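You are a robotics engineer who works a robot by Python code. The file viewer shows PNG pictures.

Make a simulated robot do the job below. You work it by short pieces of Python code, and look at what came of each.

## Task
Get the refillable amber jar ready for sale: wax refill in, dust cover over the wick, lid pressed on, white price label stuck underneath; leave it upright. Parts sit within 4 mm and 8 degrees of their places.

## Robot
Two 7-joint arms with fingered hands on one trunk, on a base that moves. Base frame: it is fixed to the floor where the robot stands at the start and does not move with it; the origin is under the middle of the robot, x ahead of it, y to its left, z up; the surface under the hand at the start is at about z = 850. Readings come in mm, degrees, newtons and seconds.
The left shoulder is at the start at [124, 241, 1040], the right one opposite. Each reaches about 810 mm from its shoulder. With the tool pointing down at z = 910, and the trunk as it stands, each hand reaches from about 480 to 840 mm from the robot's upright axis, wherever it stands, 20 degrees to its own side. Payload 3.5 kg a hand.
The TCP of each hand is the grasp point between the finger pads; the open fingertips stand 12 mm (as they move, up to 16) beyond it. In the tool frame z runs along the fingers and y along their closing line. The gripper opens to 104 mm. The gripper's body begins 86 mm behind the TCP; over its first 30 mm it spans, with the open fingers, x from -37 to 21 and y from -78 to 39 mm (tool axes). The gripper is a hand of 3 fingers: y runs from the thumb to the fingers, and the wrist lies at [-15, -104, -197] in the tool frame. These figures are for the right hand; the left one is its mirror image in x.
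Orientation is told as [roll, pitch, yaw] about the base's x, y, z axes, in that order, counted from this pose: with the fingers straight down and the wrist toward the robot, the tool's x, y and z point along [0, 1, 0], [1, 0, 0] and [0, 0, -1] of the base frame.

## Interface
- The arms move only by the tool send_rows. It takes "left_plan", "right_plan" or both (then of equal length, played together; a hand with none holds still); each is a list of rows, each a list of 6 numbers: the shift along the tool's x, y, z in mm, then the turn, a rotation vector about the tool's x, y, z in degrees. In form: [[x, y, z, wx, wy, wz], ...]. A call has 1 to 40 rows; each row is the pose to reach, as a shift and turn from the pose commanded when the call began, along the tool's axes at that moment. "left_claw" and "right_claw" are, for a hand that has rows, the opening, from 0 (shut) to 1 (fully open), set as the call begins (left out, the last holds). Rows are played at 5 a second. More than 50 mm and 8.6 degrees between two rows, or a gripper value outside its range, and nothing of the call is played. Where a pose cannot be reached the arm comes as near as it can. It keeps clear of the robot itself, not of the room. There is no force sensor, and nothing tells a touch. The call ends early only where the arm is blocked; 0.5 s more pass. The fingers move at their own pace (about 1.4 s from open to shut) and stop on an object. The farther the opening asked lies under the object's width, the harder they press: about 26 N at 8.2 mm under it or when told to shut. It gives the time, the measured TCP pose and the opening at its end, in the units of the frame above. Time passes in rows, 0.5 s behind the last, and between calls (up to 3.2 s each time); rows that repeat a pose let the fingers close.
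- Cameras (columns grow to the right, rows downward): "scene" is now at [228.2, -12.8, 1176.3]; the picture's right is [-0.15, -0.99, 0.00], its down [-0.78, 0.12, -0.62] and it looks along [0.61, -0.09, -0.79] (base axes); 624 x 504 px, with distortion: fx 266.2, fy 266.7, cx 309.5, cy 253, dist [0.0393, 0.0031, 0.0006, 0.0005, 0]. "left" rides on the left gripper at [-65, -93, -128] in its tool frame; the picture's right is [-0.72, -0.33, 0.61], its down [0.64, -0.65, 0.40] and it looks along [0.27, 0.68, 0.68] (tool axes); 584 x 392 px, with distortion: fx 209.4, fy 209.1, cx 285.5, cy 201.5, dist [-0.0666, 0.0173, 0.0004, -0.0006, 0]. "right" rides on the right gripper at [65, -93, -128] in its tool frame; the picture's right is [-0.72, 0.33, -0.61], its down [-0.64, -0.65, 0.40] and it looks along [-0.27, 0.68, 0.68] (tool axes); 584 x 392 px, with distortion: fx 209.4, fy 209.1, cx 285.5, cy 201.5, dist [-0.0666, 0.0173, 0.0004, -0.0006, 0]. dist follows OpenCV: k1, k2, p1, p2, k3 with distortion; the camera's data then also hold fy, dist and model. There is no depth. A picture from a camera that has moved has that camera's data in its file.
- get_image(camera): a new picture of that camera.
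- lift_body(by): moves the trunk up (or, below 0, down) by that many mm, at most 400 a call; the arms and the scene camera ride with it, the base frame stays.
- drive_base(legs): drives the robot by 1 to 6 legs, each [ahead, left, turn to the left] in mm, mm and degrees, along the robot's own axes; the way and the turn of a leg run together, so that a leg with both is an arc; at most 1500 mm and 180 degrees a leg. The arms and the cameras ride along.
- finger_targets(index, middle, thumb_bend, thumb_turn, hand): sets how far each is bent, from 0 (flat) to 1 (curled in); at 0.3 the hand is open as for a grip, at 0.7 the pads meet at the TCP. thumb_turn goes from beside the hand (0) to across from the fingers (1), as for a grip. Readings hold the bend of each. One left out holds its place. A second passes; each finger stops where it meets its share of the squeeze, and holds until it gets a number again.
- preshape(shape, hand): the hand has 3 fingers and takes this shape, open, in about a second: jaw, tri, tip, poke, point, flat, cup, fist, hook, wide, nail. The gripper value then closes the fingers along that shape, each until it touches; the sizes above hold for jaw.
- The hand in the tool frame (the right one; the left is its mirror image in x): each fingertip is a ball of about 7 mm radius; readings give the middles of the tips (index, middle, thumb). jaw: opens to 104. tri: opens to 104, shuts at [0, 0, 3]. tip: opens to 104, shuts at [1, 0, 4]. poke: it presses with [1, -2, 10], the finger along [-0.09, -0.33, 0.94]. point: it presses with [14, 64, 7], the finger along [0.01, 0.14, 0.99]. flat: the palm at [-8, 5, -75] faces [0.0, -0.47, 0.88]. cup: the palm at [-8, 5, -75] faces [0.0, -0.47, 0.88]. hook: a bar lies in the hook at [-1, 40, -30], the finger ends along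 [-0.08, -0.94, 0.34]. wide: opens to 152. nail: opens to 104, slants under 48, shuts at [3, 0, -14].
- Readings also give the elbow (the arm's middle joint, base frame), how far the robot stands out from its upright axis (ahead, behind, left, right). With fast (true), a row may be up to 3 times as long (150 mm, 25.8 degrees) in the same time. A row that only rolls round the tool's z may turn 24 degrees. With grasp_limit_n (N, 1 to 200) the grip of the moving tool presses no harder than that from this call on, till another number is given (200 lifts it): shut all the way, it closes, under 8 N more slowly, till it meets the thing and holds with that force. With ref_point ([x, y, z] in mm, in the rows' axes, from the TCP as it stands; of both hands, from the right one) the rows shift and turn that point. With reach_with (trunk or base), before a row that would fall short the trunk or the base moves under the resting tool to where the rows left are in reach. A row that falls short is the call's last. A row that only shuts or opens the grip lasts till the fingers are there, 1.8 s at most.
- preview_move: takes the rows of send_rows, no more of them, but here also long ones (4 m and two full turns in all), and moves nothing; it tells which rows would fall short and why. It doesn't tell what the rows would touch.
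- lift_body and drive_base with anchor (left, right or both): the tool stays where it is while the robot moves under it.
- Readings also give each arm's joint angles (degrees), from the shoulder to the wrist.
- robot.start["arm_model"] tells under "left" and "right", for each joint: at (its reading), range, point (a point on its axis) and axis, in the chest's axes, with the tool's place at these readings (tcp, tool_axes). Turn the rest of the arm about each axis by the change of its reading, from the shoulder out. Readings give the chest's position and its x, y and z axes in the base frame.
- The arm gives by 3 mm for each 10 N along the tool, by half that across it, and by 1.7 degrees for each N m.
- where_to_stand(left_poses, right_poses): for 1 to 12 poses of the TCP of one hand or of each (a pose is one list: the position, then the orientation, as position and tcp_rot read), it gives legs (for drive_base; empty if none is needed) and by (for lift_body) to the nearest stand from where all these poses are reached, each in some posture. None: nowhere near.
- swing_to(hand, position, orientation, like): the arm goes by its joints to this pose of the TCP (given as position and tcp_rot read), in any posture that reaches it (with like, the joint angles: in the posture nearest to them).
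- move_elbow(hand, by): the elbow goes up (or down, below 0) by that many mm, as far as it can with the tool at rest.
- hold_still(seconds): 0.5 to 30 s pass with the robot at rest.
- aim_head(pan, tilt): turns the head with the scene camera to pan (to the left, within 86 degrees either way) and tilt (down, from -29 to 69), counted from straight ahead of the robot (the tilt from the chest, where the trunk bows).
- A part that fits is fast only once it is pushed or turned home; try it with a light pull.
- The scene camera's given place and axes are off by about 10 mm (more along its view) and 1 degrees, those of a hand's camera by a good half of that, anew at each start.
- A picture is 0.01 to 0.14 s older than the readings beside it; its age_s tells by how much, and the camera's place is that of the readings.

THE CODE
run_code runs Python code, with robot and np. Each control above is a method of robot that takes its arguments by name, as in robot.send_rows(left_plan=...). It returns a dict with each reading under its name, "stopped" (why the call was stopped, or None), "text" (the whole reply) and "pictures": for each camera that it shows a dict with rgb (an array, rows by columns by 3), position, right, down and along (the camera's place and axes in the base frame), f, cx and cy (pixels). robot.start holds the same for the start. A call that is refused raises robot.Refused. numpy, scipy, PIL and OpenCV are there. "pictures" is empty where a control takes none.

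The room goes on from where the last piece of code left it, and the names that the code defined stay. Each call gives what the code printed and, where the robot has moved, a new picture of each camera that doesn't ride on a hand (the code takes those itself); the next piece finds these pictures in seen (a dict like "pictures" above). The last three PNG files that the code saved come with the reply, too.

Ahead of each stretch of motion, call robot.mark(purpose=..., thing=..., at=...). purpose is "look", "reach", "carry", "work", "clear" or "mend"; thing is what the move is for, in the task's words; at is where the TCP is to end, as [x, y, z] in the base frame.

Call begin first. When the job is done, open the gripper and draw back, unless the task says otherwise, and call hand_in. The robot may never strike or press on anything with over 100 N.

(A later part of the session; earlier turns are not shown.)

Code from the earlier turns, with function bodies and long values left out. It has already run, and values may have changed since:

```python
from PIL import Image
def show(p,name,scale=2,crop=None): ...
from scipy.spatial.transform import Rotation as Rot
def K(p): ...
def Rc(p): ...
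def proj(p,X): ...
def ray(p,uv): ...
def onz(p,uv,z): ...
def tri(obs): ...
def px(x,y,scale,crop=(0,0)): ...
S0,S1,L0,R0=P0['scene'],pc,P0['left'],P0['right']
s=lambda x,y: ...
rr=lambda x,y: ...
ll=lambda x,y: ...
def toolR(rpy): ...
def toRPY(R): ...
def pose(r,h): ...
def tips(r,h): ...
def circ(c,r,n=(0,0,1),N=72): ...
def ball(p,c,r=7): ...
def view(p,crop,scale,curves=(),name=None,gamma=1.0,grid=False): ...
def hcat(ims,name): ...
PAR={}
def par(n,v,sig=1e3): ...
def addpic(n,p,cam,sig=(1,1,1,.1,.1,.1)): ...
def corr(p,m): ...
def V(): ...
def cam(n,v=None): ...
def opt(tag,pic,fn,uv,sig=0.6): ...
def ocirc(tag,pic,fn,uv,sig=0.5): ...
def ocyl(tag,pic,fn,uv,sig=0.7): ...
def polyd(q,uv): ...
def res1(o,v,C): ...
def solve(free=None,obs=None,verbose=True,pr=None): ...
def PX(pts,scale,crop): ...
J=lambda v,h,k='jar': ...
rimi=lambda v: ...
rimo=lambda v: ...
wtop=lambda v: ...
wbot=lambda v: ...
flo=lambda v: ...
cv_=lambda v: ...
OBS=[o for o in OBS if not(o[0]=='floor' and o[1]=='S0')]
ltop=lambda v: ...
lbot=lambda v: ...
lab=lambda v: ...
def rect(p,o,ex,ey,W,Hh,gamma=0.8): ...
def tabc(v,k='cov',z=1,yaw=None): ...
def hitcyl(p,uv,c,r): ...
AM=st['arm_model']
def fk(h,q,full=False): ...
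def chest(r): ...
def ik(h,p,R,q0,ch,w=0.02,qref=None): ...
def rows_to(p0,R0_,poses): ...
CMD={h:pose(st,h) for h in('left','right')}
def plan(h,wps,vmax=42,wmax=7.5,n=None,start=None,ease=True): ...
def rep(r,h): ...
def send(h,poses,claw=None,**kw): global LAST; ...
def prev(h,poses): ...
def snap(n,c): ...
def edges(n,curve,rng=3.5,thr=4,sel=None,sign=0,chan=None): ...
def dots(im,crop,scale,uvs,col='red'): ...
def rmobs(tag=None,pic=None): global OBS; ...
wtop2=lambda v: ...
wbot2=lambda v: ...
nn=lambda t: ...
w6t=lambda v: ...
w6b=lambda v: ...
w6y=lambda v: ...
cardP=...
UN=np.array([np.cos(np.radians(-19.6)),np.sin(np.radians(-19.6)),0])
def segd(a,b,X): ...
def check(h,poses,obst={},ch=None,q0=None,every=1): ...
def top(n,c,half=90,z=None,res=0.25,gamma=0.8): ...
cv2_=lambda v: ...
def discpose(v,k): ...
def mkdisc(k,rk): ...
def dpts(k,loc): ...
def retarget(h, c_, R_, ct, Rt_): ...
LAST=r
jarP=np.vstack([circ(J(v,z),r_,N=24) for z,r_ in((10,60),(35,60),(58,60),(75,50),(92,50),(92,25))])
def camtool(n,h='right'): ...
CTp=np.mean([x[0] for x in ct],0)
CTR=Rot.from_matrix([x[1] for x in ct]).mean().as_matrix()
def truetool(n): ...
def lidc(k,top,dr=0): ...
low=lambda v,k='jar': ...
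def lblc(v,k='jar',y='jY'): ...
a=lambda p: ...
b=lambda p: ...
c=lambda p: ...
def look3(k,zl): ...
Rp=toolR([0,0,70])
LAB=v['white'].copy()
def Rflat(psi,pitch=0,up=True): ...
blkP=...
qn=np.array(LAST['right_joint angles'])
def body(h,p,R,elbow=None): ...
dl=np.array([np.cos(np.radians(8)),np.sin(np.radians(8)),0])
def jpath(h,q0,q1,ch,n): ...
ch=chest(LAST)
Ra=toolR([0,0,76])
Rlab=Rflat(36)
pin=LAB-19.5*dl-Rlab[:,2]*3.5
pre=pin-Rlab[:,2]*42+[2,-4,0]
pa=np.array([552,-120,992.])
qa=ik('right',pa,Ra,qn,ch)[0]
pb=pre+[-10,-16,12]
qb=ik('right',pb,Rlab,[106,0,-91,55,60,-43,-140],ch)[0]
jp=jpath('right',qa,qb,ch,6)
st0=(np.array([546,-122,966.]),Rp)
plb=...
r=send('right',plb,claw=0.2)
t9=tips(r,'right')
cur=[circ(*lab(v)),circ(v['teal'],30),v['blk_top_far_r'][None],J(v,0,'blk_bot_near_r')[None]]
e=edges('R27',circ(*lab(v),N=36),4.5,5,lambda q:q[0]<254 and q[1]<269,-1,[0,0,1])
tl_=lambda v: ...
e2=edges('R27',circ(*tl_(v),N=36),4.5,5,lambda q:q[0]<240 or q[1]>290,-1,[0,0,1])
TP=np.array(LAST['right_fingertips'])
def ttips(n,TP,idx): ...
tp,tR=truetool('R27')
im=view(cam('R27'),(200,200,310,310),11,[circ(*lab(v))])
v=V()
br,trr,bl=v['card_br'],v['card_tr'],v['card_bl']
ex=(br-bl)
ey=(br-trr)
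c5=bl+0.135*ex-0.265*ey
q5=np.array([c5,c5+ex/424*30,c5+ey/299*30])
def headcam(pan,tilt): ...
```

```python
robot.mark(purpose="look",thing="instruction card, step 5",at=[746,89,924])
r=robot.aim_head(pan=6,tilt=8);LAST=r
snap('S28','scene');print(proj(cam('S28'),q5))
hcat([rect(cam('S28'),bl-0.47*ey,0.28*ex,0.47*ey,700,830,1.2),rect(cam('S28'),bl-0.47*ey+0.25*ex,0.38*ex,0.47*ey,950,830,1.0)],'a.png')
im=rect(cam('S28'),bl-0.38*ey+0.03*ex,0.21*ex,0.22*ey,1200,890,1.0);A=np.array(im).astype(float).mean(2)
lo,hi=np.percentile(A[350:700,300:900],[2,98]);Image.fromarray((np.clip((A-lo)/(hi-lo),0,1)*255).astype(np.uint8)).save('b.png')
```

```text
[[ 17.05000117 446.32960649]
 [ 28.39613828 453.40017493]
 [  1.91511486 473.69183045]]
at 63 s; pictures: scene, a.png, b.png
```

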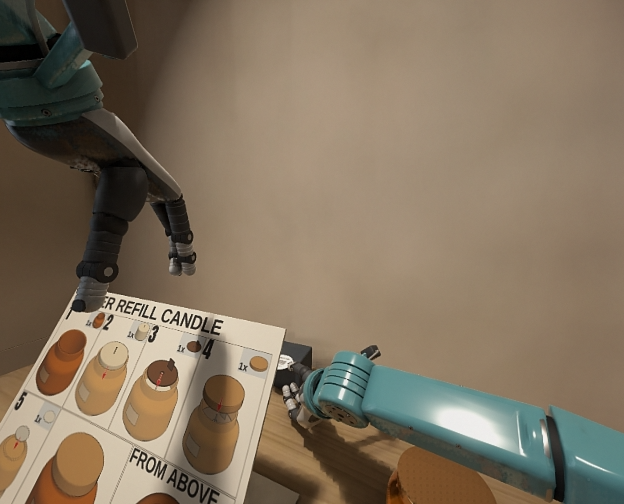

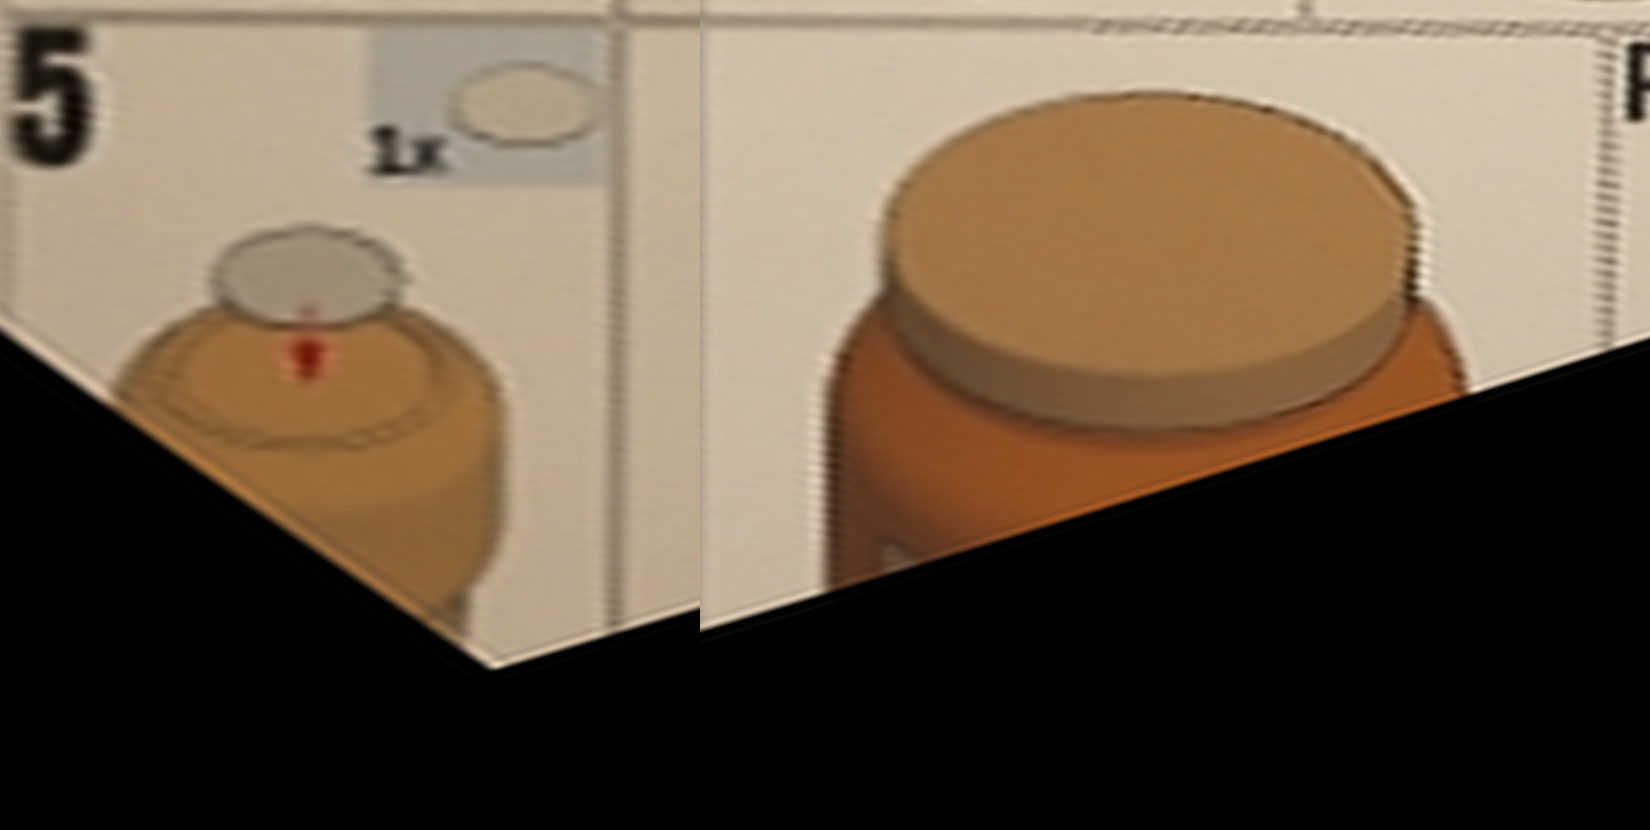

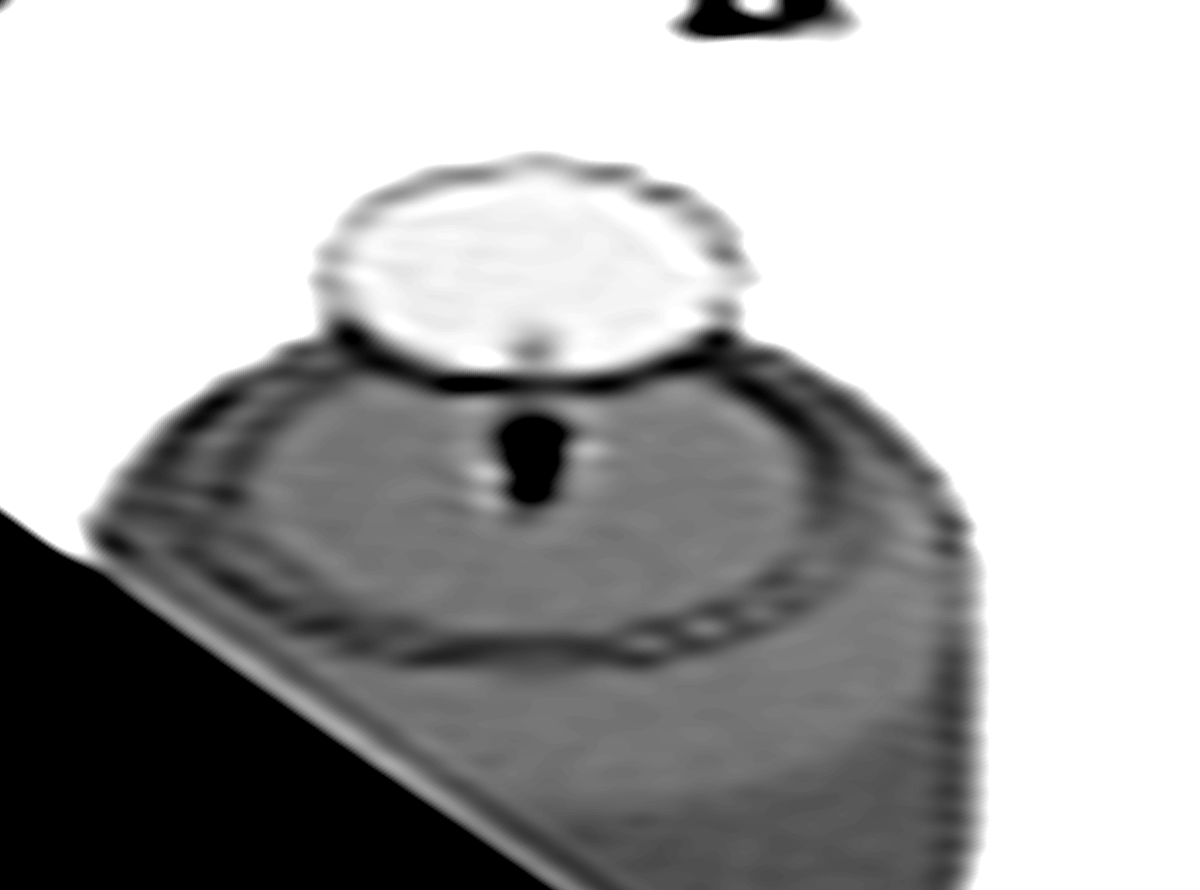

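```python
v=V()
# table's right edge from earlier pictures
for n,pts in(('S18',[(425,197),(445,243),(470,299),(500,366),(535,445),(558,497)]),):
    pass
def edge_line(n,p0,p1,N=14,rng=5,z=None):
    z=V()['zt'] if z is None else z
    cv=np.array([np.r_[p0,z]+(np.r_[p1,z]-np.r_[p0,z])*s_ for s_ in np.linspace(0,1,N)])
    e=edges(n,cv,rng,2);return onz(cam(n),e,z),e
for n in('S0','S6','S21','S27'):
    X,e=edge_line(n,[230,-258],[560,-376]);
    pf=np.polyfit(X[:,0],X[:,1],1);print(n,np.degrees(np.arctan(pf[0])).round(2),np.polyval(pf,[300,400,500]).round(1),(np.polyval(pf,X[:,0])-X[:,1]).round(1))
ch=chest(LAST)
EU=np.array([np.cos(np.radians(-19.6)),np.sin(np.radians(-19.6)),0]);EW=np.array([-EU[1],EU[0],0])
def epos(x): return np.array([x,-319-(x-400)*0.356,851.])
rng_=np.random.default_rng(0)
for x in(360,420,480):
    for phi in(35,55,70):
        R=Rflat(phi,0,False);p=epos(x)-EW*12
        for q0 in([30,50,0,90,0,60,0],[60,70,-70,90,0,90,60],[40,50,-30,90,160,-80,-100]):
            q,e,ea,pts=ik('right',p,R,q0,ch,w=0.005);print(x,phi,q.round(0),round(e,1),round(ea,1),'elbow',pts[3].round(0))
print('left')
for x in(360,420,480):
    for yaw in(-30,-55,-80):
        q,e,ea,pts=ik('left',epos(x)+EW*10+[0,0,60],toolR([0,0,yaw]),[110,20,-80,80,70,-80,30],ch,w=0.005);print(x,yaw,q.round(0),round(e,1),round(ea,1),'elbow',pts[3].round(0),'wrist',pts[5].round(0))
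for yaw in(-10,-30,-55,-80):
    q,e,ea,pts=ik('left',J(v,50),toolR([0,0,yaw]),[110,20,-80,80,70,-80,30],ch,w=0.005);print('jar',yaw,q.round(0),round(e,1),round(ea,1),'elbow',pts[3].round(0),'wrist',pts[5].round(0))
```

```text
S0 -19.96 [-277.8 -314.2 -350.5] [ 0.3  0.5  0.4 -0.1 -0.5 -0.8 -0.4 -0.1 -0.1  0.2  0.3  0.4]
S6 -20.01 [-278.4 -314.8 -351.2] [ 0.8 -0.1 -0.   0.4 -0.3 -1.2 -0.9 -0.7  1.1  0.8  0.5  0.6 -0.9]
S21 -19.96 [-278.1 -314.4 -350.7] [ 0.7 -0.1  0.1  0.2 -0.2  1.2 -1.1 -0.9 -0.8 -0.8 -0.1  1.2  0.8]
S27 -20.93 [-278.  -316.3 -354.5] [ 2.1  0.9  0.2 -0.2 -0.5 -1.  -1.5 -1.8 -1.9 -2.7  6.3]
360 35 [-37.  43.  15. 114.  17.  69.  27.] 0.0 0.0 elbow [ -37. -450.  891.]
360 35 [ 34.  87. -92. 114.  53.  99. -14.] 0.0 0.0 elbow [ 135. -541.  999.]
360 35 [ -24.   14.   32.  114.  164.  -69. -117.] 0.0 0.0 elbow [ -46. -327.  804.]
360 55 [-29.  57.   8. 103.  17.  82.  38.] 0.0 0.0 elbow [  28. -497.  909.]
360 55 [ 38.  87. -87. 103.  42.  99.   9.] 0.0 0.0 elbow [ 141. -540.  997.]
360 55 [ -15.   25.   29.  103.  164.  -81. -105.] 0.0 0.0 elbow [   2. -381.  800.]
360 70 [-13.  70. -12.  95.  20.  93.  41.] 0.0 0.0 elbow [  94. -523.  933.]
360 70 [ 40.  83. -81.  95.  33. 101.  26.] 0.0 0.0 elbow [ 153. -536.  981.]
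360 70 [ -7.  31.  24.  95. 164. -92. -96.] 0.0 0.0 elbow [  46. -407.  799.]
420 35 [-25.  48.  10. 106.  21.  66.  30.] 0.0 0.0 elbow [  13. -467.  872.]
420 35 [ 37.  85. -84. 106.  58.  94.  -4.] 0.0 0.0 elbow [ 145. -538.  989.]
420 35 [ -13.   20.   28.  106.  164.  -64. -116.] 0.0 0.0 elbow [   7. -358.  786.]
420 55 [-11.  62.  -4.  93.  21.  82.  42.] 0.0 0.0 elbow [  81. -506.  900.]
420 55 [ 40.  82. -78.  93.  45.  96.  20.] 0.0 0.0 elbow [ 156. -535.  976.]
420 55 [  -3.   30.   24.   93.  164.  -80. -104.] 0.0 0.0 elbow [  60. -403.  792.]
420 70 [  7.  63. -18.  82.  16.  93.  55.] 0.0 0.0 elbow [ 125. -506.  894.]
420 70 [ 42.  76. -72.  82.  34. 100.  38.] 0.0 0.0 elbow [ 173. -526.  953.]
420 70 [  7.  36.  17.  82. 164. -93. -96.] 0.0 0.0 elbow [ 108. -423.  799.]
480 35 [-9. 52.  2. 96. 23. 65. 33.] 0.0 0.0 elbow [  67. -479.  861.]
480 35 [ 39.  80. -75.  96.  60.  88.   6.] 0.0 0.0 elbow [ 159. -533.  968.]
480 35 [  -1.   26.   24.   96.  164.  -63. -115.] 0.0 0.0 elbow [  64. -382.  778.]
480 55 [  9.  59. -13.  80.  18.  82.  51.] 0.0 0.0 elbow [ 129. -495.  875.]
480 55 [ 41.  74. -68.  80.  43.  92.  33.] 0.0 0.0 elbow [ 177. -523.  944.]
480 55 [  10.   35.   17.   80.  164.  -81. -103.] 0.0 0.0 elbow [ 122. -420.  795.]
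480 70 [ 26.  55. -22.  65.   9.  96.  66.] 0.0 0.0 elbow [ 178. -482.  865.]
480 70 [ 46.  66. -63.  65.  30. 101.  51.] 0.0 0.0 elbow [ 205. -505.  917.]
480 70 [ 23.  39.   8.  65. 164. -97. -96.] 0.0 0.0 elbow [ 177. -433.  812.]
left
360 -30 [126. -23. -90.  89.  69. -69.  89.] 24.6 9.7 elbow [ 375.   96. 1127.] wrist [ 302. -173. 1102.]
360 -55 [124. -23. -90.  85.  74. -60.  62.] 10.3 3.9 elbow [ 377.   96. 1120.] wrist [ 323. -178. 1103.]
360 -80 [122. -23. -90.  77.  90. -52.  25.] 3.0 1.1 elbow [ 380.   96. 1111.] wrist [ 361. -183. 1106.]
420 -30 [120. -23. -90.  79.  65. -66.  79.] 29.1 11.2 elbow [ 382.   96. 1102.] wrist [ 354. -182. 1095.]
420 -55 [119. -23. -90.  74.  74. -56.  50.] 17.0 6.3 elbow [ 383.   96. 1098.] wrist [ 379. -184. 1097.]
420 -80 [118. -23. -90.  66.  93. -49.  13.] 13.2 4.9 elbow [ 384.   96. 1092.] wrist [ 416. -182. 1098.]
480 -30 [116. -23. -90.  69.  63. -60.  71.] 38.9 14.3 elbow [ 386.   96. 1083.] wrist [ 404. -183. 1086.]
480 -55 [115. -23. -90.  64.  74. -50.  41.] 29.4 10.4 elbow [ 386.   96. 1080.] wrist [ 429. -180. 1087.]
480 -80 [115. -23. -90.  57.  95. -44.   2.] 28.6 10.1 elbow [ 387.   96. 1076.] wrist [ 461. -174. 1086.]
jar -10 [109.  -5. -81.  86.  55. -91.  78.] 0.0 0.0 elbow [ 421.  188. 1056.] wrist [ 446.  -88. 1098.]
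jar -30 [108.   1. -80.  89.  59. -80.  58.] 0.0 0.0 elbow [ 425.  218. 1049.] wrist [ 463.  -55. 1098.]
jar -55 [105.   5. -77.  86.  71. -69.  27.] 0.0 0.0 elbow [ 426.  237. 1039.] wrist [ 499.  -26. 1098.]
jar -80 [101.   3. -71.  75.  86. -71. -10.] 0.0 0.0 elbow [ 425.  227. 1021.] wrist [ 543.  -15. 1098.]
at 63 s; pictures: none, as the robot has not moved
```

```python
EU=np.array([np.cos(np.radians(-20)),np.sin(np.radians(-20)),0]);EW=np.array([-EU[1],EU[0],0])
def epos(x): return np.array([x,-314.4-(x-400)*0.364,851.])
def chest_at(bx,by,th,ch=None):
    cp,cR=ch or chest(LAST);b0=np.array(LAST['robot x, y, heading']);Rz=Rot.from_euler('z',th-b0[2],degrees=True).as_matrix()
    return np.array([bx,by,0])+Rz@(cp-[b0[0],b0[1],0]),Rz@cR
def marg(h,q):
    lo,hi=np.array(AM[h]['range']).T;return np.minimum(q-lo,hi-q).min().round(0)
for bx,by,th in[(-60,-170,0),(-80,-220,0),(-50,-140,-10),(-65,-180,-15),(-100,-280,0)]:
    c2=chest_at(bx,by,th);print('base',bx,by,th)
    for x in(420,480):
        for phi in(45,60):
            q,e,ea,pts=ik('right',epos(x)-EW*14,Rflat(phi,8*0,False),[38,70,-60,90,40,92,30],c2,w=0.01);print('   R',x,phi,q.round(0),round(e,1),marg('right',q),pts[3].round(0))
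        for yaw in(-20,-45):
            q,e,ea,pts=ik('left',epos(x)+EW*10+[0,0,50],toolR([0,0,yaw]),[110,10,-80,80,70,-80,50],c2,w=0.01);print('   L',x,yaw,q.round(0),round(e,1),marg('left',q),pts[3].round(0))
    for yaw in(-20,-45):
        q,e,ea,pts=ik('left',J(v,50),toolR([0,0,yaw]),[110,30,-80,80,70,-80,50],c2,w=0.01);print('   jar',yaw,q.round(0),round(e,1),marg('left',q),pts[3].round(0),'card',round(segd(pts[3],pts[5],cardP)-56))
```

```text
base -60 -170 0
   R 420 45 [ 31.  61. -61. 110.  49.  62.  -6.] 0.0 34.0 [ 116. -661.  882.]
   R 420 60 [ 40.  61. -64. 101.  37.  66.  17.] 0.0 43.0 [ 137. -659.  888.]
   L 420 -20 [111.  -6. -83.  95.  59. -89.  79.] 0.0 17.0 [ 355.   15. 1067.]
   L 420 -45 [109.   1. -81.  97.  64. -75.  53.] 0.0 24.0 [ 361.   49. 1055.]
   R 480 45 [ 39.  57. -60.  99.  47.  61.   5.] 0.0 45.0 [ 143. -649.  875.]
   R 480 60 [ 48.  56. -64.  87.  35.  68.  27.] 0.0 47.0 [ 169. -643.  882.]
   L 480 -20 [112. -10. -84.  77.  59. -82.  68.] 0.0 13.0 [ 350.   -9. 1067.]
   L 480 -45 [109.  -5. -81.  78.  67. -70.  40.] 0.0 18.0 [ 357.   20. 1055.]
   jar -20 [108.  26. -81.  98.  64. -76.  53.] 0.0 39.0 [ 341.  182. 1052.] card 62
   jar -45 [105.  29. -77.  93.  77. -67.  20.] 0.0 48.0 [ 336.  195. 1038.] card 37
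base -80 -220 0
   R 420 45 [ 34.  52. -60. 109.  49.  54.  -9.] 0.0 35.0 [ 114. -681.  848.]
   R 420 60 [ 43.  53. -65. 100.  37.  59.  14.] 0.0 44.0 [ 140. -683.  863.]
   L 420 -20 [110.   4. -82. 102.  59. -88.  76.] 0.0 27.0 [ 341.   15. 1062.]
   L 420 -45 [108.  10. -80. 102.  66. -74.  48.] 0.0 33.0 [ 341.   47. 1050.]
   R 480 45 [ 42.  49. -60.  97.  47.  55.   2.] 0.0 47.0 [ 144. -670.  850.]
   R 480 60 [ 51.  49. -66.  86.  35.  63.  25.] 0.0 52.0 [ 173. -667.  865.]
   L 480 -20 [111.  -1. -83.  84.  59. -81.  66.] 0.0 22.0 [ 339.  -11. 1063.]
   L 480 -45 [108.   4. -80.  83.  68. -70.  36.] 0.0 27.0 [ 342.   15. 1050.]
   jar -20 [108.  33. -80.  97.  66. -73.  46.] 0.0 42.0 [ 307.  163. 1049.] card 77
   jar -45 [104.  34. -74.  90.  81. -67.  10.] 0.0 48.0 [ 304.  169. 1033.] card 48
base -50 -140 -10
   R 420 45 [ 39.  53. -63. 104.  41.  57.   6.] 0.0 40.0 [  76. -633.  858.]
   R 420 60 [ 49.  51. -68.  94.  29.  64.  27.] 0.0 50.0 [ 107. -632.  868.]
   L 420 -20 [111.   1. -83. 102.  59. -95.  87.] 0.0 20.0 [ 403.    6. 1066.]
   L 420 -45 [109.   9. -81. 105.  62. -80.  62.] 0.0 32.0 [ 410.   44. 1055.]
   R 480 45 [ 48.  48. -64.  91.  39.  58.  16.] 0.0 53.0 [ 115. -620.  856.]
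   R 480 60 [ 57.  45. -69.  78.  28.  69.  36.] 0.0 46.0 [ 149. -613.  867.]
   L 480 -20 [111.  -1. -84.  86.  58. -88.  76.] 0.0 22.0 [ 399.   -6. 1066.]
   L 480 -45 [109.   5. -81.  89.  64. -74.  50.] 0.0 28.0 [ 408.   27. 1055.]
   jar -20 [108.  38. -81. 110.  62. -81.  62.] 0.0 34.0 [ 388.  197. 1051.] card 40
   jar -45 [105.  43. -77. 106.  74. -69.  30.] 0.0 38.0 [ 379.  217. 1040.] card 22
base -65 -180 -15
   R 420 45 [ 45.  40. -66.  99.  37.  49.   7.] 0.0 45.0 [  68. -641.  826.]
   R 420 60 [ 55.  39. -72.  89.  27.  59.  28.] 0.0 55.0 [ 104. -645.  846.]
   L 420 -20 [110.  16. -82. 114.  59. -98.  88.] 0.0 17.0 [ 414.    2. 1060.]
   L 420 -45 [108.  24. -79. 116.  63. -82.  62.] 0.0 28.0 [ 415.   42. 1050.]
   R 480 45 [ 53.  35. -67.  85.  35.  53.  16.] 0.0 58.0 [ 110. -629.  835.]
   R 480 60 [ 62.  32. -74.  71.  27.  65.  36.] 0.0 50.0 [ 147. -622.  855.]
   L 480 -20 [110.  14. -83. 100.  58. -90.  78.] 0.0 25.0 [ 414.   -8. 1060.]
   L 480 -45 [108.  21. -80. 101.  64. -76.  51.] 0.0 39.0 [ 416.   26. 1049.]
   jar -20 [107.  54. -79. 116.  64. -79.  58.] 0.0 28.0 [ 366.  190. 1047.] card 50
   jar -45 [105.  57. -76. 110.  78. -68.  25.] 0.0 34.0 [ 355.  206. 1040.] card 30
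base -100 -280 0
   R 420 45 [ 36.  41. -60. 105.  48.  47. -13.] 0.0 39.0 [ 115. -696.  814.]
   R 420 60 [ 46.  43. -66.  97.  37.  53.  11.] 0.0 47.0 [ 147. -705.  838.]
   L 420 -20 [109.  15. -81. 108.  60. -87.  72.] 0.0 28.0 [ 317.   14. 1056.]
   L 420 -45 [107.  21. -79. 106.  69. -73.  42.] 0.0 38.0 [ 311.   42. 1044.]
   R 480 45 [ 44.  39. -60.  94.  46.  49.  -2.] 0.0 50.0 [ 149. -689.  825.]
   R 480 60 [ 54.  40. -67.  83.  35.  57.  21.] 0.0 58.0 [ 180. -690.  848.]
   L 480 -20 [110.   9. -82.  90.  60. -80.  62.] 0.0 32.0 [ 321.  -16. 1058.]
   L 480 -45 [107.  13. -79.  88.  71. -69.  31.] 0.0 36.0 [ 319.    6. 1044.]
   jar -20 [107.  40. -79.  94.  70. -70.  36.] 0.0 45.0 [ 269.  133. 1045.] card 93
   jar -45 [102.  39. -71.  85.  85. -68.  -1.] 0.0 47.0 [ 270.  132. 1028.] card 58
at 63 s; pictures: none, as the robot has not moved
```

```python
robot.mark(purpose="reach",thing="white price label",at=[776,111,926])
robot.aim_head(pan=-14,tilt=42)
p_,R_=CMD['right'];tgt=p_+R_@np.array([0.6,-1.8,36.8])
r=send('right',plan('right',[(tgt,R_)],vmax=16))
snap('R29','right');snap('S29','scene');snap('L29','left');PAR['e_R29'][2]=np.array([2,2,2,.1,.1,.1]);PAR['e_R29'][0]=PAR['e_R27'][0].copy();PAR['e_R29'][1]=PAR['e_R27'][0].copy()
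v=V();e=edges('R29',circ(*lab(v),N=36),4.5,5,lambda q:q[0]<256,-1,[0,0,1]);o0=len(OBS)
ocirc('lab','R29',lab,e,.5);e2=edges('R29',circ(*tl_(v),N=36),4.5,5,lambda q:q[1]>283,-1,[0,0,1]);ocirc('teal','R29',tl_,e2,.7)
solve(free=['e_R29'],obs=OBS[o0:]);tp,tR=truetool('R29');print('true',tp,'label in tool',(v['white']-tp)@tR)
t9=tp+np.array(LAST['right_fingertips'])@tR.T;cur=[circ(*lab(v)),circ(*tl_(v))]
im=view(cam('R29'),(150,170,330,320),7,cur+[ball(cam('R29'),t) for t in t9],None,0.8);dots(im,(150,170),7,np.vstack([e,e2]),'blue').save('a.png')
hcat([view(cam('S29'),(140,150,220,215),9,cur+[ball(cam('S29'),t) for t in t9],None,0.7),view(cam('L29'),(290,130,370,195),9,cur+[ball(cam('L29'),t) for t in t9],None,0.7)],'b.png')
```

```text
t 65.1 stopped None chest [104.0, 0.0, 1045.6] [3.5, -2.0, -0.1]
right pos [777.9 111.4 926. ] rpy [-62.3, 89.9, 153.7] err [ 1.7  0.4 -0.5] [ 0.   0.1 -0. ] w 30.1 tips [[6.1, 22.2, 3.8], [-11.2, 21.8, 3.3], [0.8, -23.0, 3.2]] bend [0.59, 0.58, 0.58, 1.0] q [107.6, -1.6, -93.8, 53.3, 68.7, -38.5, -148.8] elbow [422.6, -205.9, 1042.9]
e_R29 [ 1.23 -0.11  0.14  0.41  0.24 -0.07] +- [0.5 0.3 0.9 0.1 0.1 0.1]
big res: []
true [775.89886295 109.90184926 924.98040625] label in tool [ 3.40871048 -0.31085873 27.18806499]
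at 65 s; pictures: scene, a.png, b.png
```

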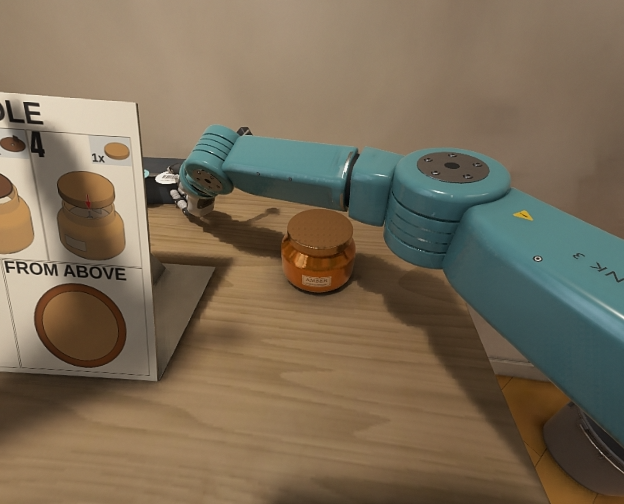

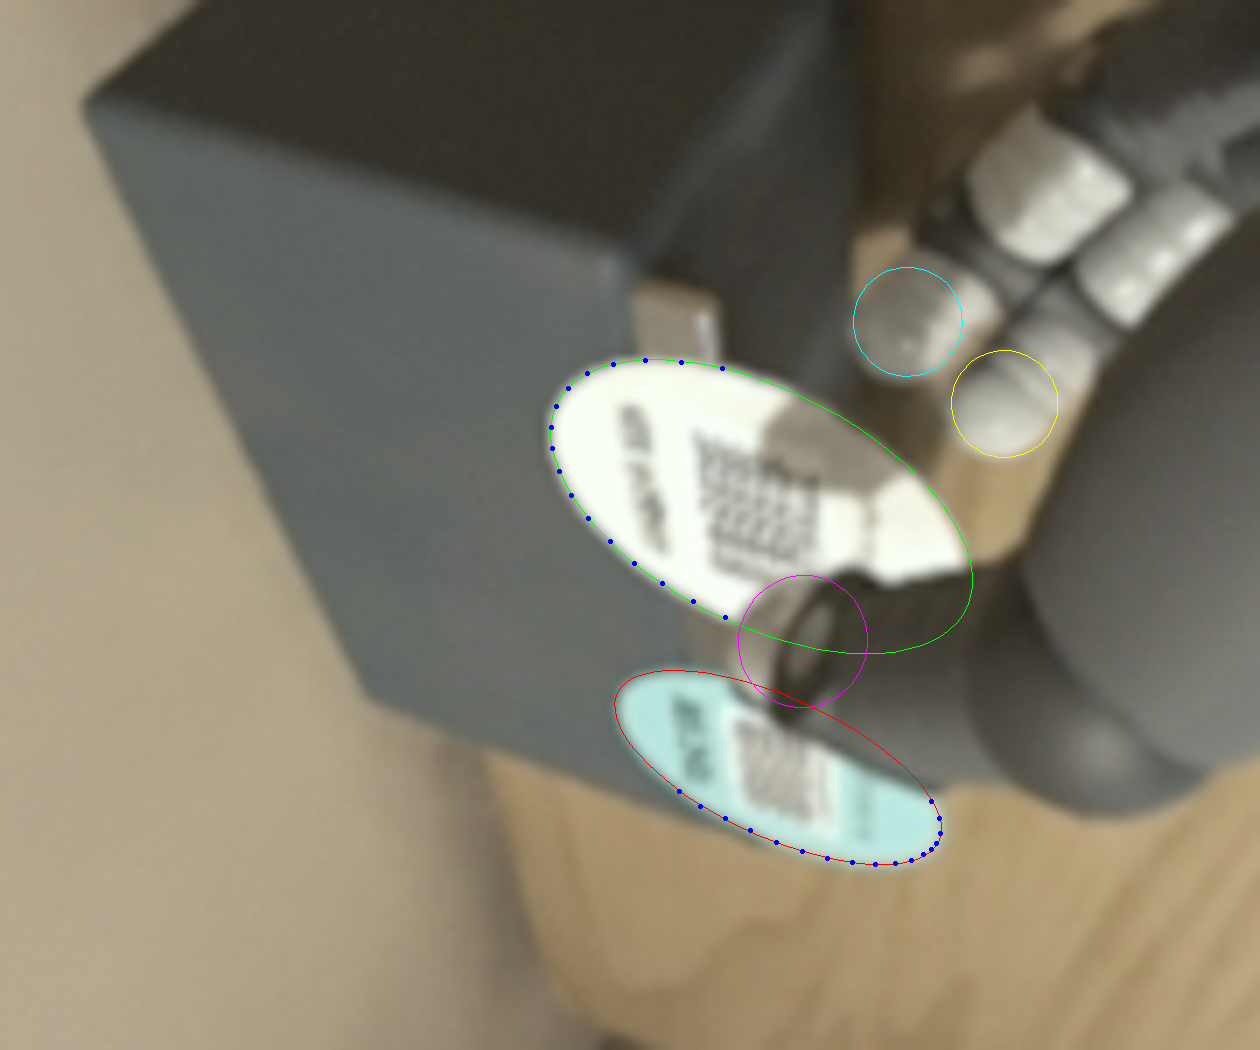

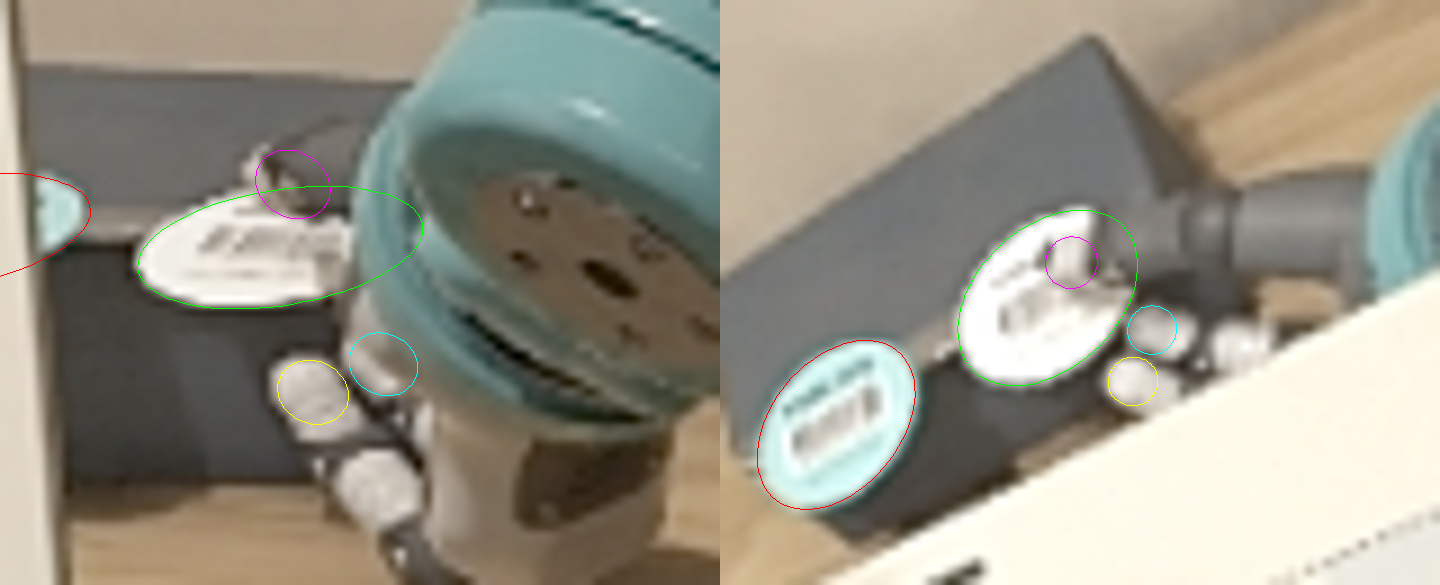

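```python
p_,R_=CMD['right'];tgt=p_+R_@np.array([0.8,0.3,2.5])
r=send('right',[(tgt,R_)])
r=send('right',[CMD['right']],claw=0.0,grasp_limit_n=12)
def lablook(k):
    snap('R'+k,'right');snap('S'+k,'scene');snap('L'+k,'left');PAR['e_R'+k][0]=PAR['e_R29'][0].copy()
    tp,tR=truetool('R'+k);t9=tp+np.array(LAST['right_fingertips'])@tR.T;v=V();cur=[circ(*lab(v)),circ(*tl_(v))]
    view(cam('R'+k),(150,170,330,320),7,cur+[ball(cam('R'+k),t) for t in t9],'a.png',0.8)
    hcat([view(cam('S'+k),(140,150,220,215),9,cur+[ball(cam('S'+k),t) for t in t9],None,0.7),view(cam('L'+k),(290,120,400,195),8,cur+[ball(cam('L'+k),t) for t in t9],None,0.7)],'b.png')
lablook('30')
```

```text
t 65.5 stopped None chest [104.0, 0.0, 1045.6] [3.5, -2.0, -0.1]
right pos [778.1 111.8 926. ] rpy [-63.4, 89.8, 152.5] err [-0.6  0.  -0.2] [ 0.1  0.2 -0.1] w 30.1 tips [[6.1, 22.2, 3.8], [-11.2, 21.8, 3.3], [0.8, -23.0, 3.2]] bend [0.59, 0.58, 0.58, 1.0] q [107.4, -2.1, -93.7, 52.1, 69.3, -38.3, -149.9] elbow [425.4, -201.3, 1042.1]
t 67.2 stopped None chest [103.9, -0.1, 1045.6] [3.5, -2.0, -0.1]
right pos [778.  111.7 926.1] rpy [-72.0, 89.9, 143.9] err [-0.7 -0.1 -0.1] [ 0.1  0.1 -0.1] w 0.0 tips [[6.6, 0.6, 3.0], [-11.3, 3.7, 4.1], [0.3, -9.0, 2.3]] bend [0.7, 0.71, 0.7, 1.0] q [107.5, -2.1, -93.7, 52.2, 69.2, -38.3, -149.8] elbow [425.4, -201.3, 1042.1]
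at 67 s; pictures: scene, a.png, b.png
```

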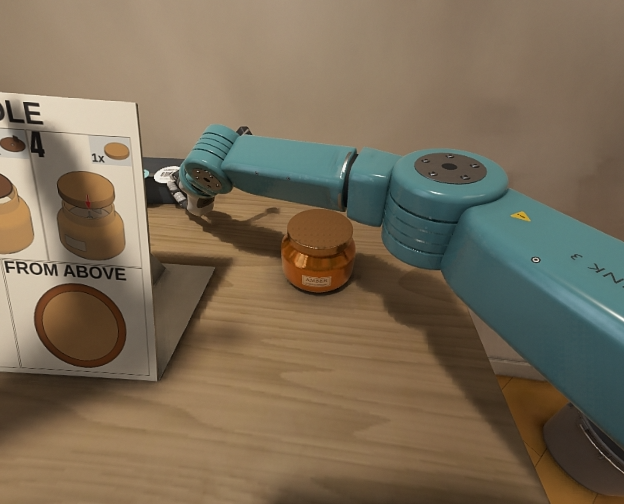

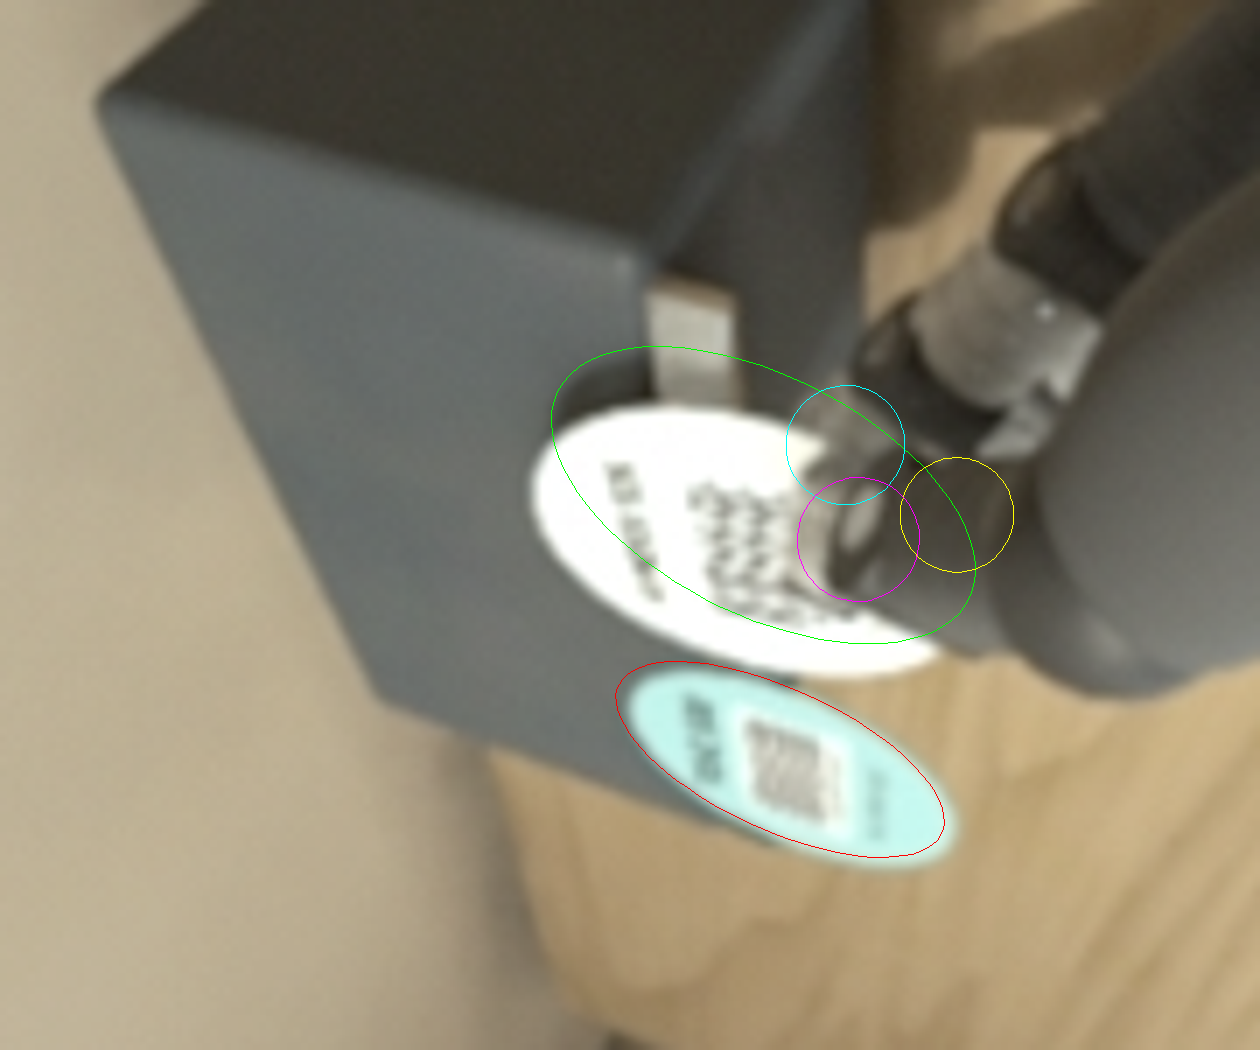

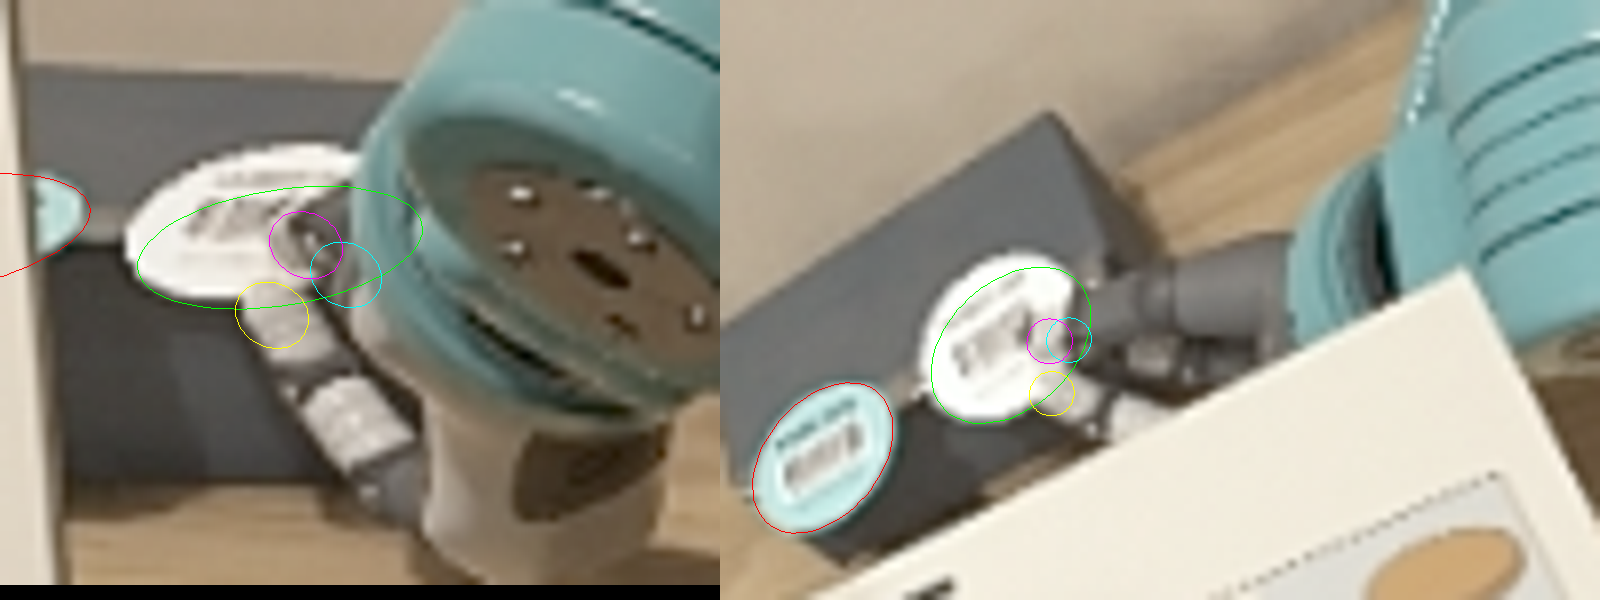

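```python
o0=len(OBS);par('b30',[800,123,931,5,-12,0]);PAR['b30'][2]=np.array([30,30,20,30,30,.01]);f=mkdisc('b30','labR')
a=lambda p:PX(p,7,(150,170))
ocirc('b30','R30',f,a([(530,495),(548,447),(600,416),(680,405),(760,417),(820,438),(545,545),(600,598),(680,642),(770,670),(850,678),(930,660)]),.4)
ocirc('b30','S30',f,PX([(124,252),(150,208),(220,162),(310,142),(355,150),(145,288),(200,302)],9,(140,150)),.4)
ocirc('b30','L30',f,PX(np.array([(919,360),(935,305),(980,263),(1030,252),(1070,275),(935,403),(980,422),(1020,410)])-[720,0],8,(290,120)),.4)
v=V()
ocirc('teal','R30',tl_,edges('R30',circ(*tl_(v),N=36),3.5,5,lambda q:q[1]>270,-1,[0,0,1]),.5);opt('blk','R30',lambda v:v['blk_top_far_r'],a([(98,103)]),1.2)
ocirc('teal','L30',tl_,edges('L30',circ(*tl_(v),N=24),2,5,None,-1),.5)
TP=np.array(LAST['right_fingertips'])
opt('tips','S30',ttips('R30',TP,[1]),PX([(275,315)],9,(140,150)),.7)
PAR['e_R30'][2]=np.array([2,2,2,.1,.1,.1]);PAR['e_R30'][1]=PAR['e_R29'][0].copy()
solve(free=['b30','e_R30','e_L30','e_S30'],obs=OBS[o0:]);v=V()
tp,tR=truetool('R30');c_,R_=discpose(v,'b30');LC=(c_-tp)@tR;LN=R_[:,2]@tR;print('tool',tp,'centre',LC.round(1),'printed normal',LN.round(3))
for t in TP:
    d=t-LC;h=d@LN;print('tip h',h.round(1),'r',np.linalg.norm(d-h*LN).round(1))
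view(cam('R30'),(205,205,305,285),12,[circ(*f(v))]+[ball(cam('R30'),t) for t in tp+TP@tR.T],'a.png',0.7)
```

```text
e_R30 [-0.29 -1.03  0.46  0.44  0.2  -0.08] +- [0.5 0.5 0.9 0.1 0.1 0.1]
e_S30 [ 0.13 -0.13  0.13 -0.    0.01  0.01] +- [0.8 0.8 0.9 0.1 0.1 0.1]
e_L30 [-0.12  0.22 -0.14 -0.02 -0.02  0.  ] +- [0.7 0.7 1.  0.1 0.1 0.1]
b30 [799.95 124.07 930.69  -2.83  -7.96  -0.  ] +- [0.7 0.6 0.5 0.4 0.5 0. ]
big res: []
tool [778.17031157 110.82379748 925.1038082 ] centre [ 2.1 -5.8 25.4] printed normal [-0.121 -0.988 -0.092]
tip h -4.8 r 23.2
tip h -5.8 r 26.2
tip h 5.5 r 22.7
at 67 s; pictures: a.png
```

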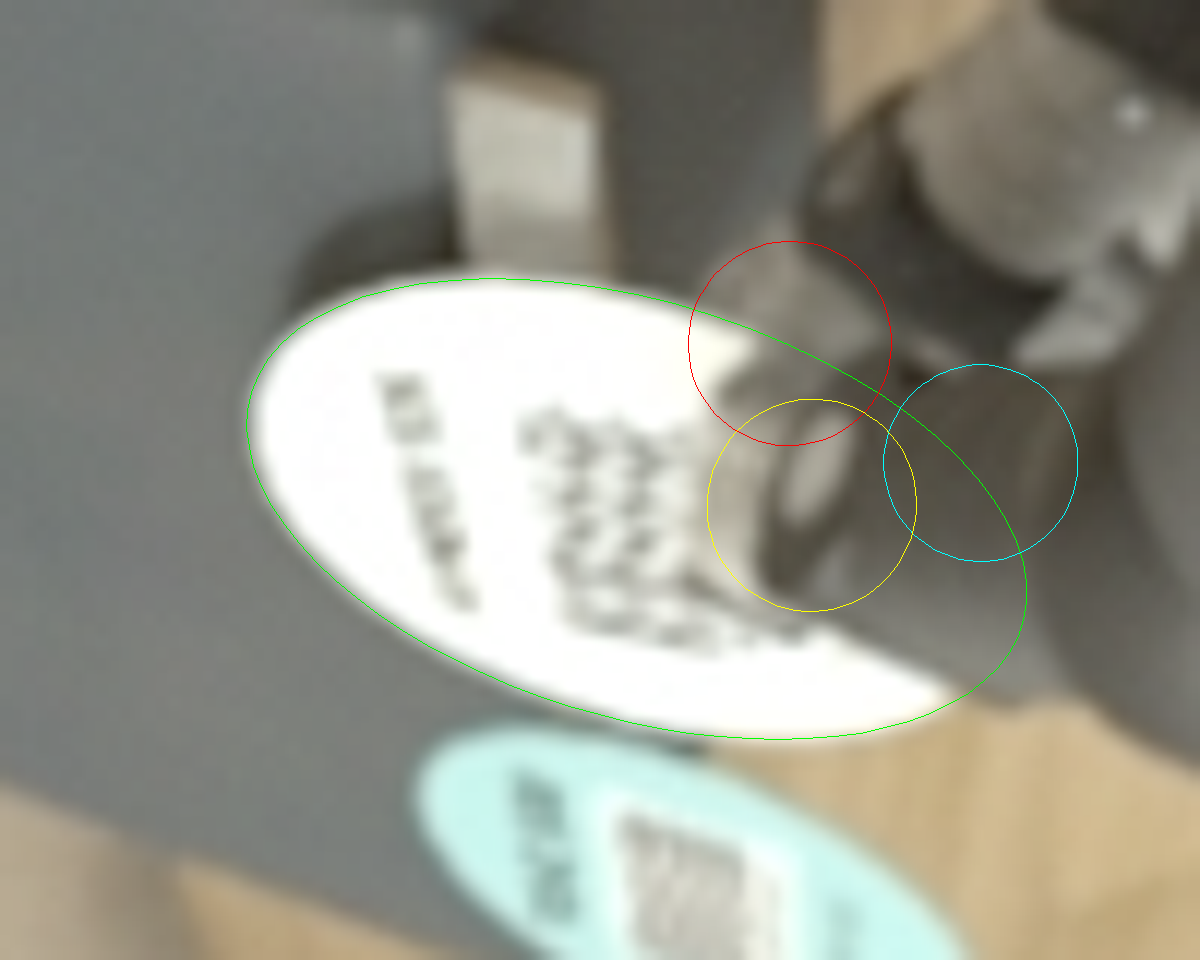

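```python
v=V();FO=0
def tabled(a_,b_,r_):
    # clearance of a capsule to the table slab (z 810..851)
    best=1e9
    for s_ in np.linspace(0,1,12):
        X=a_+(b_-a_)*s_;u=X@EU;w=X@EW;du=max(236-u,0,u-835);dw=max(-158.6-w,0);dz=max(X[2]-851,0,770-X[2])
        best=min(best,np.sqrt(du*du+dw*dw+dz*dz)-r_)
    return best
print('edge w',epos(450)@EW)
def Rlay(phi):
    # tool orientation with the label level, printed side down
    z=np.array([0,0,1.]);zp=z-(z@LN)*LN;zp/=np.linalg.norm(zp);A=np.c_[zp,-LN,np.cross(zp,-LN)]
    d=np.array([np.cos(np.radians(phi)),np.sin(np.radians(phi)),0]);B=np.c_[d,z,np.cross(d,z)];return B@A.T
RY=Rlay(55);spot=epos(450)+EW*9;pY=spot-RY@LC;print(pY,toRPY(RY))
pret=np.array([733,45,1005.]);p_,R_=CMD['right']
plr=plan('right',[(p_+[-18,-8,8],R_),(p_+[-38,-35,40],R_),(pret,R_)],vmax=32)
qret=check('right',plr,{'jar':jarP,'blk':blkP})
BASE=(-62,-190,0);c2=chest_at(*BASE)
def jcheck(q0,q1,c2,n=14):
    cp,cR=c2;P=[]
    for s_ in np.linspace(0,1,n+1):
        q=q0+(q1-q0)*s_;t,R,pts,_=fk('right',q,True);p=cp+cR@t;R=cR@R;el=cp+cR@pts[3];caps=body('right',p,R,el);caps['lab']=(p+R@LC,p+R@LC+1e-3,30);P.append(p)
        print(p.round(0),'el',el.round(0),'jar',min((round(segd(a_,b_,jarP)-r_),k) for k,(a_,b_,r_) in caps.items()),'table',min((round(tabled(a_,b_,r_)),k) for k,(a_,b_,r_) in caps.items()),'wall',min((round(835-max(a_@UN,b_@UN)-r_),k) for k,(a_,b_,r_) in caps.items()))
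    print('dev',max(segd(P[0],P[-1],x[None]) for x in P).round(0))
pH=pY+[0,0,65]-EW*5
qH,e,ea,pts=ik('right',pH,RY,[45,62,-66,100,40,66,15],c2,w=0.01);print(qH.round(0),e,pts[3]);qY=ik('right',pY,RY,qH,c2,w=0.01)[0];print(qY.round(0))
jcheck(qret,qH,c2)
```

```text
edge w -158.6327011768422
[ 440.56833398 -346.82157582  854.16705733] [127.29585571 -81.27343478 -71.97477641]
0 [767. 107. 930.] [144.  90.   0.] q [ 108.    1.  -94.   58.   66.  -40. -145.] e 0.0 0.0 {'card': (49, 'fore'), 'jar': (40, 'fore'), 'blk': (25, 'fing'), 'table': (32, 'fing'), 'wall': (132, 'fing')}
1 [753.  96. 943.] [144.  90.   0.] q [ 110.    5.  -94.   66.   64.  -42. -140.] e 0.0 0.0 {'card': (44, 'fore'), 'jar': (51, 'fore'), 'blk': (38, 'fing'), 'table': (45, 'fing'), 'wall': (142, 'fing')}
2 [742.  79. 963.] [144.  90.   0.] q [ 113.    9.  -93.   73.   64.  -44. -138.] e 0.0 0.0 {'card': (46, 'fore'), 'jar': (69, 'fore'), 'blk': (52, 'fing'), 'table': (65, 'fing'), 'wall': (147, 'fing')}
3 [736.  63. 983.] [144.  90.   0.] q [ 115.   13.  -93.   77.   66.  -46. -139.] e 0.0 0.0 {'card': (54, 'fore'), 'jar': (81, 'wrist'), 'blk': (69, 'fing'), 'table': (85, 'fing'), 'wall': (147, 'fing')}
4 [733.  50. 998.] [144.  90.   0.] q [ 116.   15.  -92.   79.   68.  -47. -140.] e 0.0 0.0 {'card': (60, 'wrist'), 'jar': (88, 'wrist'), 'blk': (83, 'fing'), 'table': (100, 'fing'), 'wall': (145, 'fing')}
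5 [ 733.   45. 1005.] [144.  90.   0.] q [ 117.   16.  -91.   80.   69.  -48. -141.] e 0.0 0.0 {'card': (63, 'wrist'), 'jar': (92, 'wrist'), 'blk': (90, 'fing'), 'table': (107, 'fing'), 'wall': (143, 'fing')}
[ 43.  62. -63. 111.  52.  60.  11.] 0.0005437236014182696 [ 143.43947027 -683.0998279   899.7218333 ]
[ 42.  55. -67.  99.  46.  68.  13.]
[ 667. -142. 1005.] el [ 352. -483. 1090.] jar (30, 'palm') table (107, 'fing') wall (113, 'lab')
[ 668. -147.  986.] el [ 351. -500. 1064.] jar (10, 'palm') table (87, 'fing') wall (108, 'lab')
[ 666. -154.  967.] el [ 348. -517. 1038.] jar (-4, 'palm') table (71, 'fing') wall (105, 'lab')
[ 662. -164.  950.] el [ 341. -534. 1013.] jar (-8, 'palm') table (60, 'fing') wall (104, 'lab')
[ 655. -176.  934.] el [ 331. -550.  990.] jar (-3, 'palm') table (40, 'cam') wall (106, 'lab')
[ 646. -189.  921.] el [ 318. -566.  968.] jar (-1, 'fing') table (2, 'cam') wall (109, 'lab')
[ 634. -204.  909.] el [ 303. -581.  949.] jar (4, 'fing') table (-27, 'cam') wall (116, 'lab')
[ 619. -220.  900.] el [ 286. -596.  932.] jar (16, 'fing') table (-27, 'cam') wall (125, 'lab')
[ 602. -237.  894.] el [ 267. -611.  918.] jar (36, 'fing') table (-24, 'cam') wall (138, 'lab')
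[ 582. -255.  891.] el [ 247. -625.  907.] jar (49, 'lab') table (-12, 'cam') wall (153, 'lab')
[ 559. -273.  891.] el [ 226. -638.  899.] jar (55, 'lab') table (0, 'lab') wall (171, 'lab')
[ 533. -292.  894.] el [ 205. -650.  895.] jar (67, 'lab') table (4, 'lab') wall (192, 'lab')
[ 504. -312.  900.] el [ 183. -662.  893.] jar (86, 'lab') table (11, 'lab') wall (215, 'lab')
[ 473. -331.  908.] el [ 163. -673.  895.] jar (109, 'lab') table (22, 'lab') wall (241, 'lab')
[ 439. -352.  919.] el [ 143. -683.  900.] jar (139, 'lab') table (35, 'lab') wall (269, 'lab')
dev 82.0
at 67 s; pictures: none, as the robot has not moved
```

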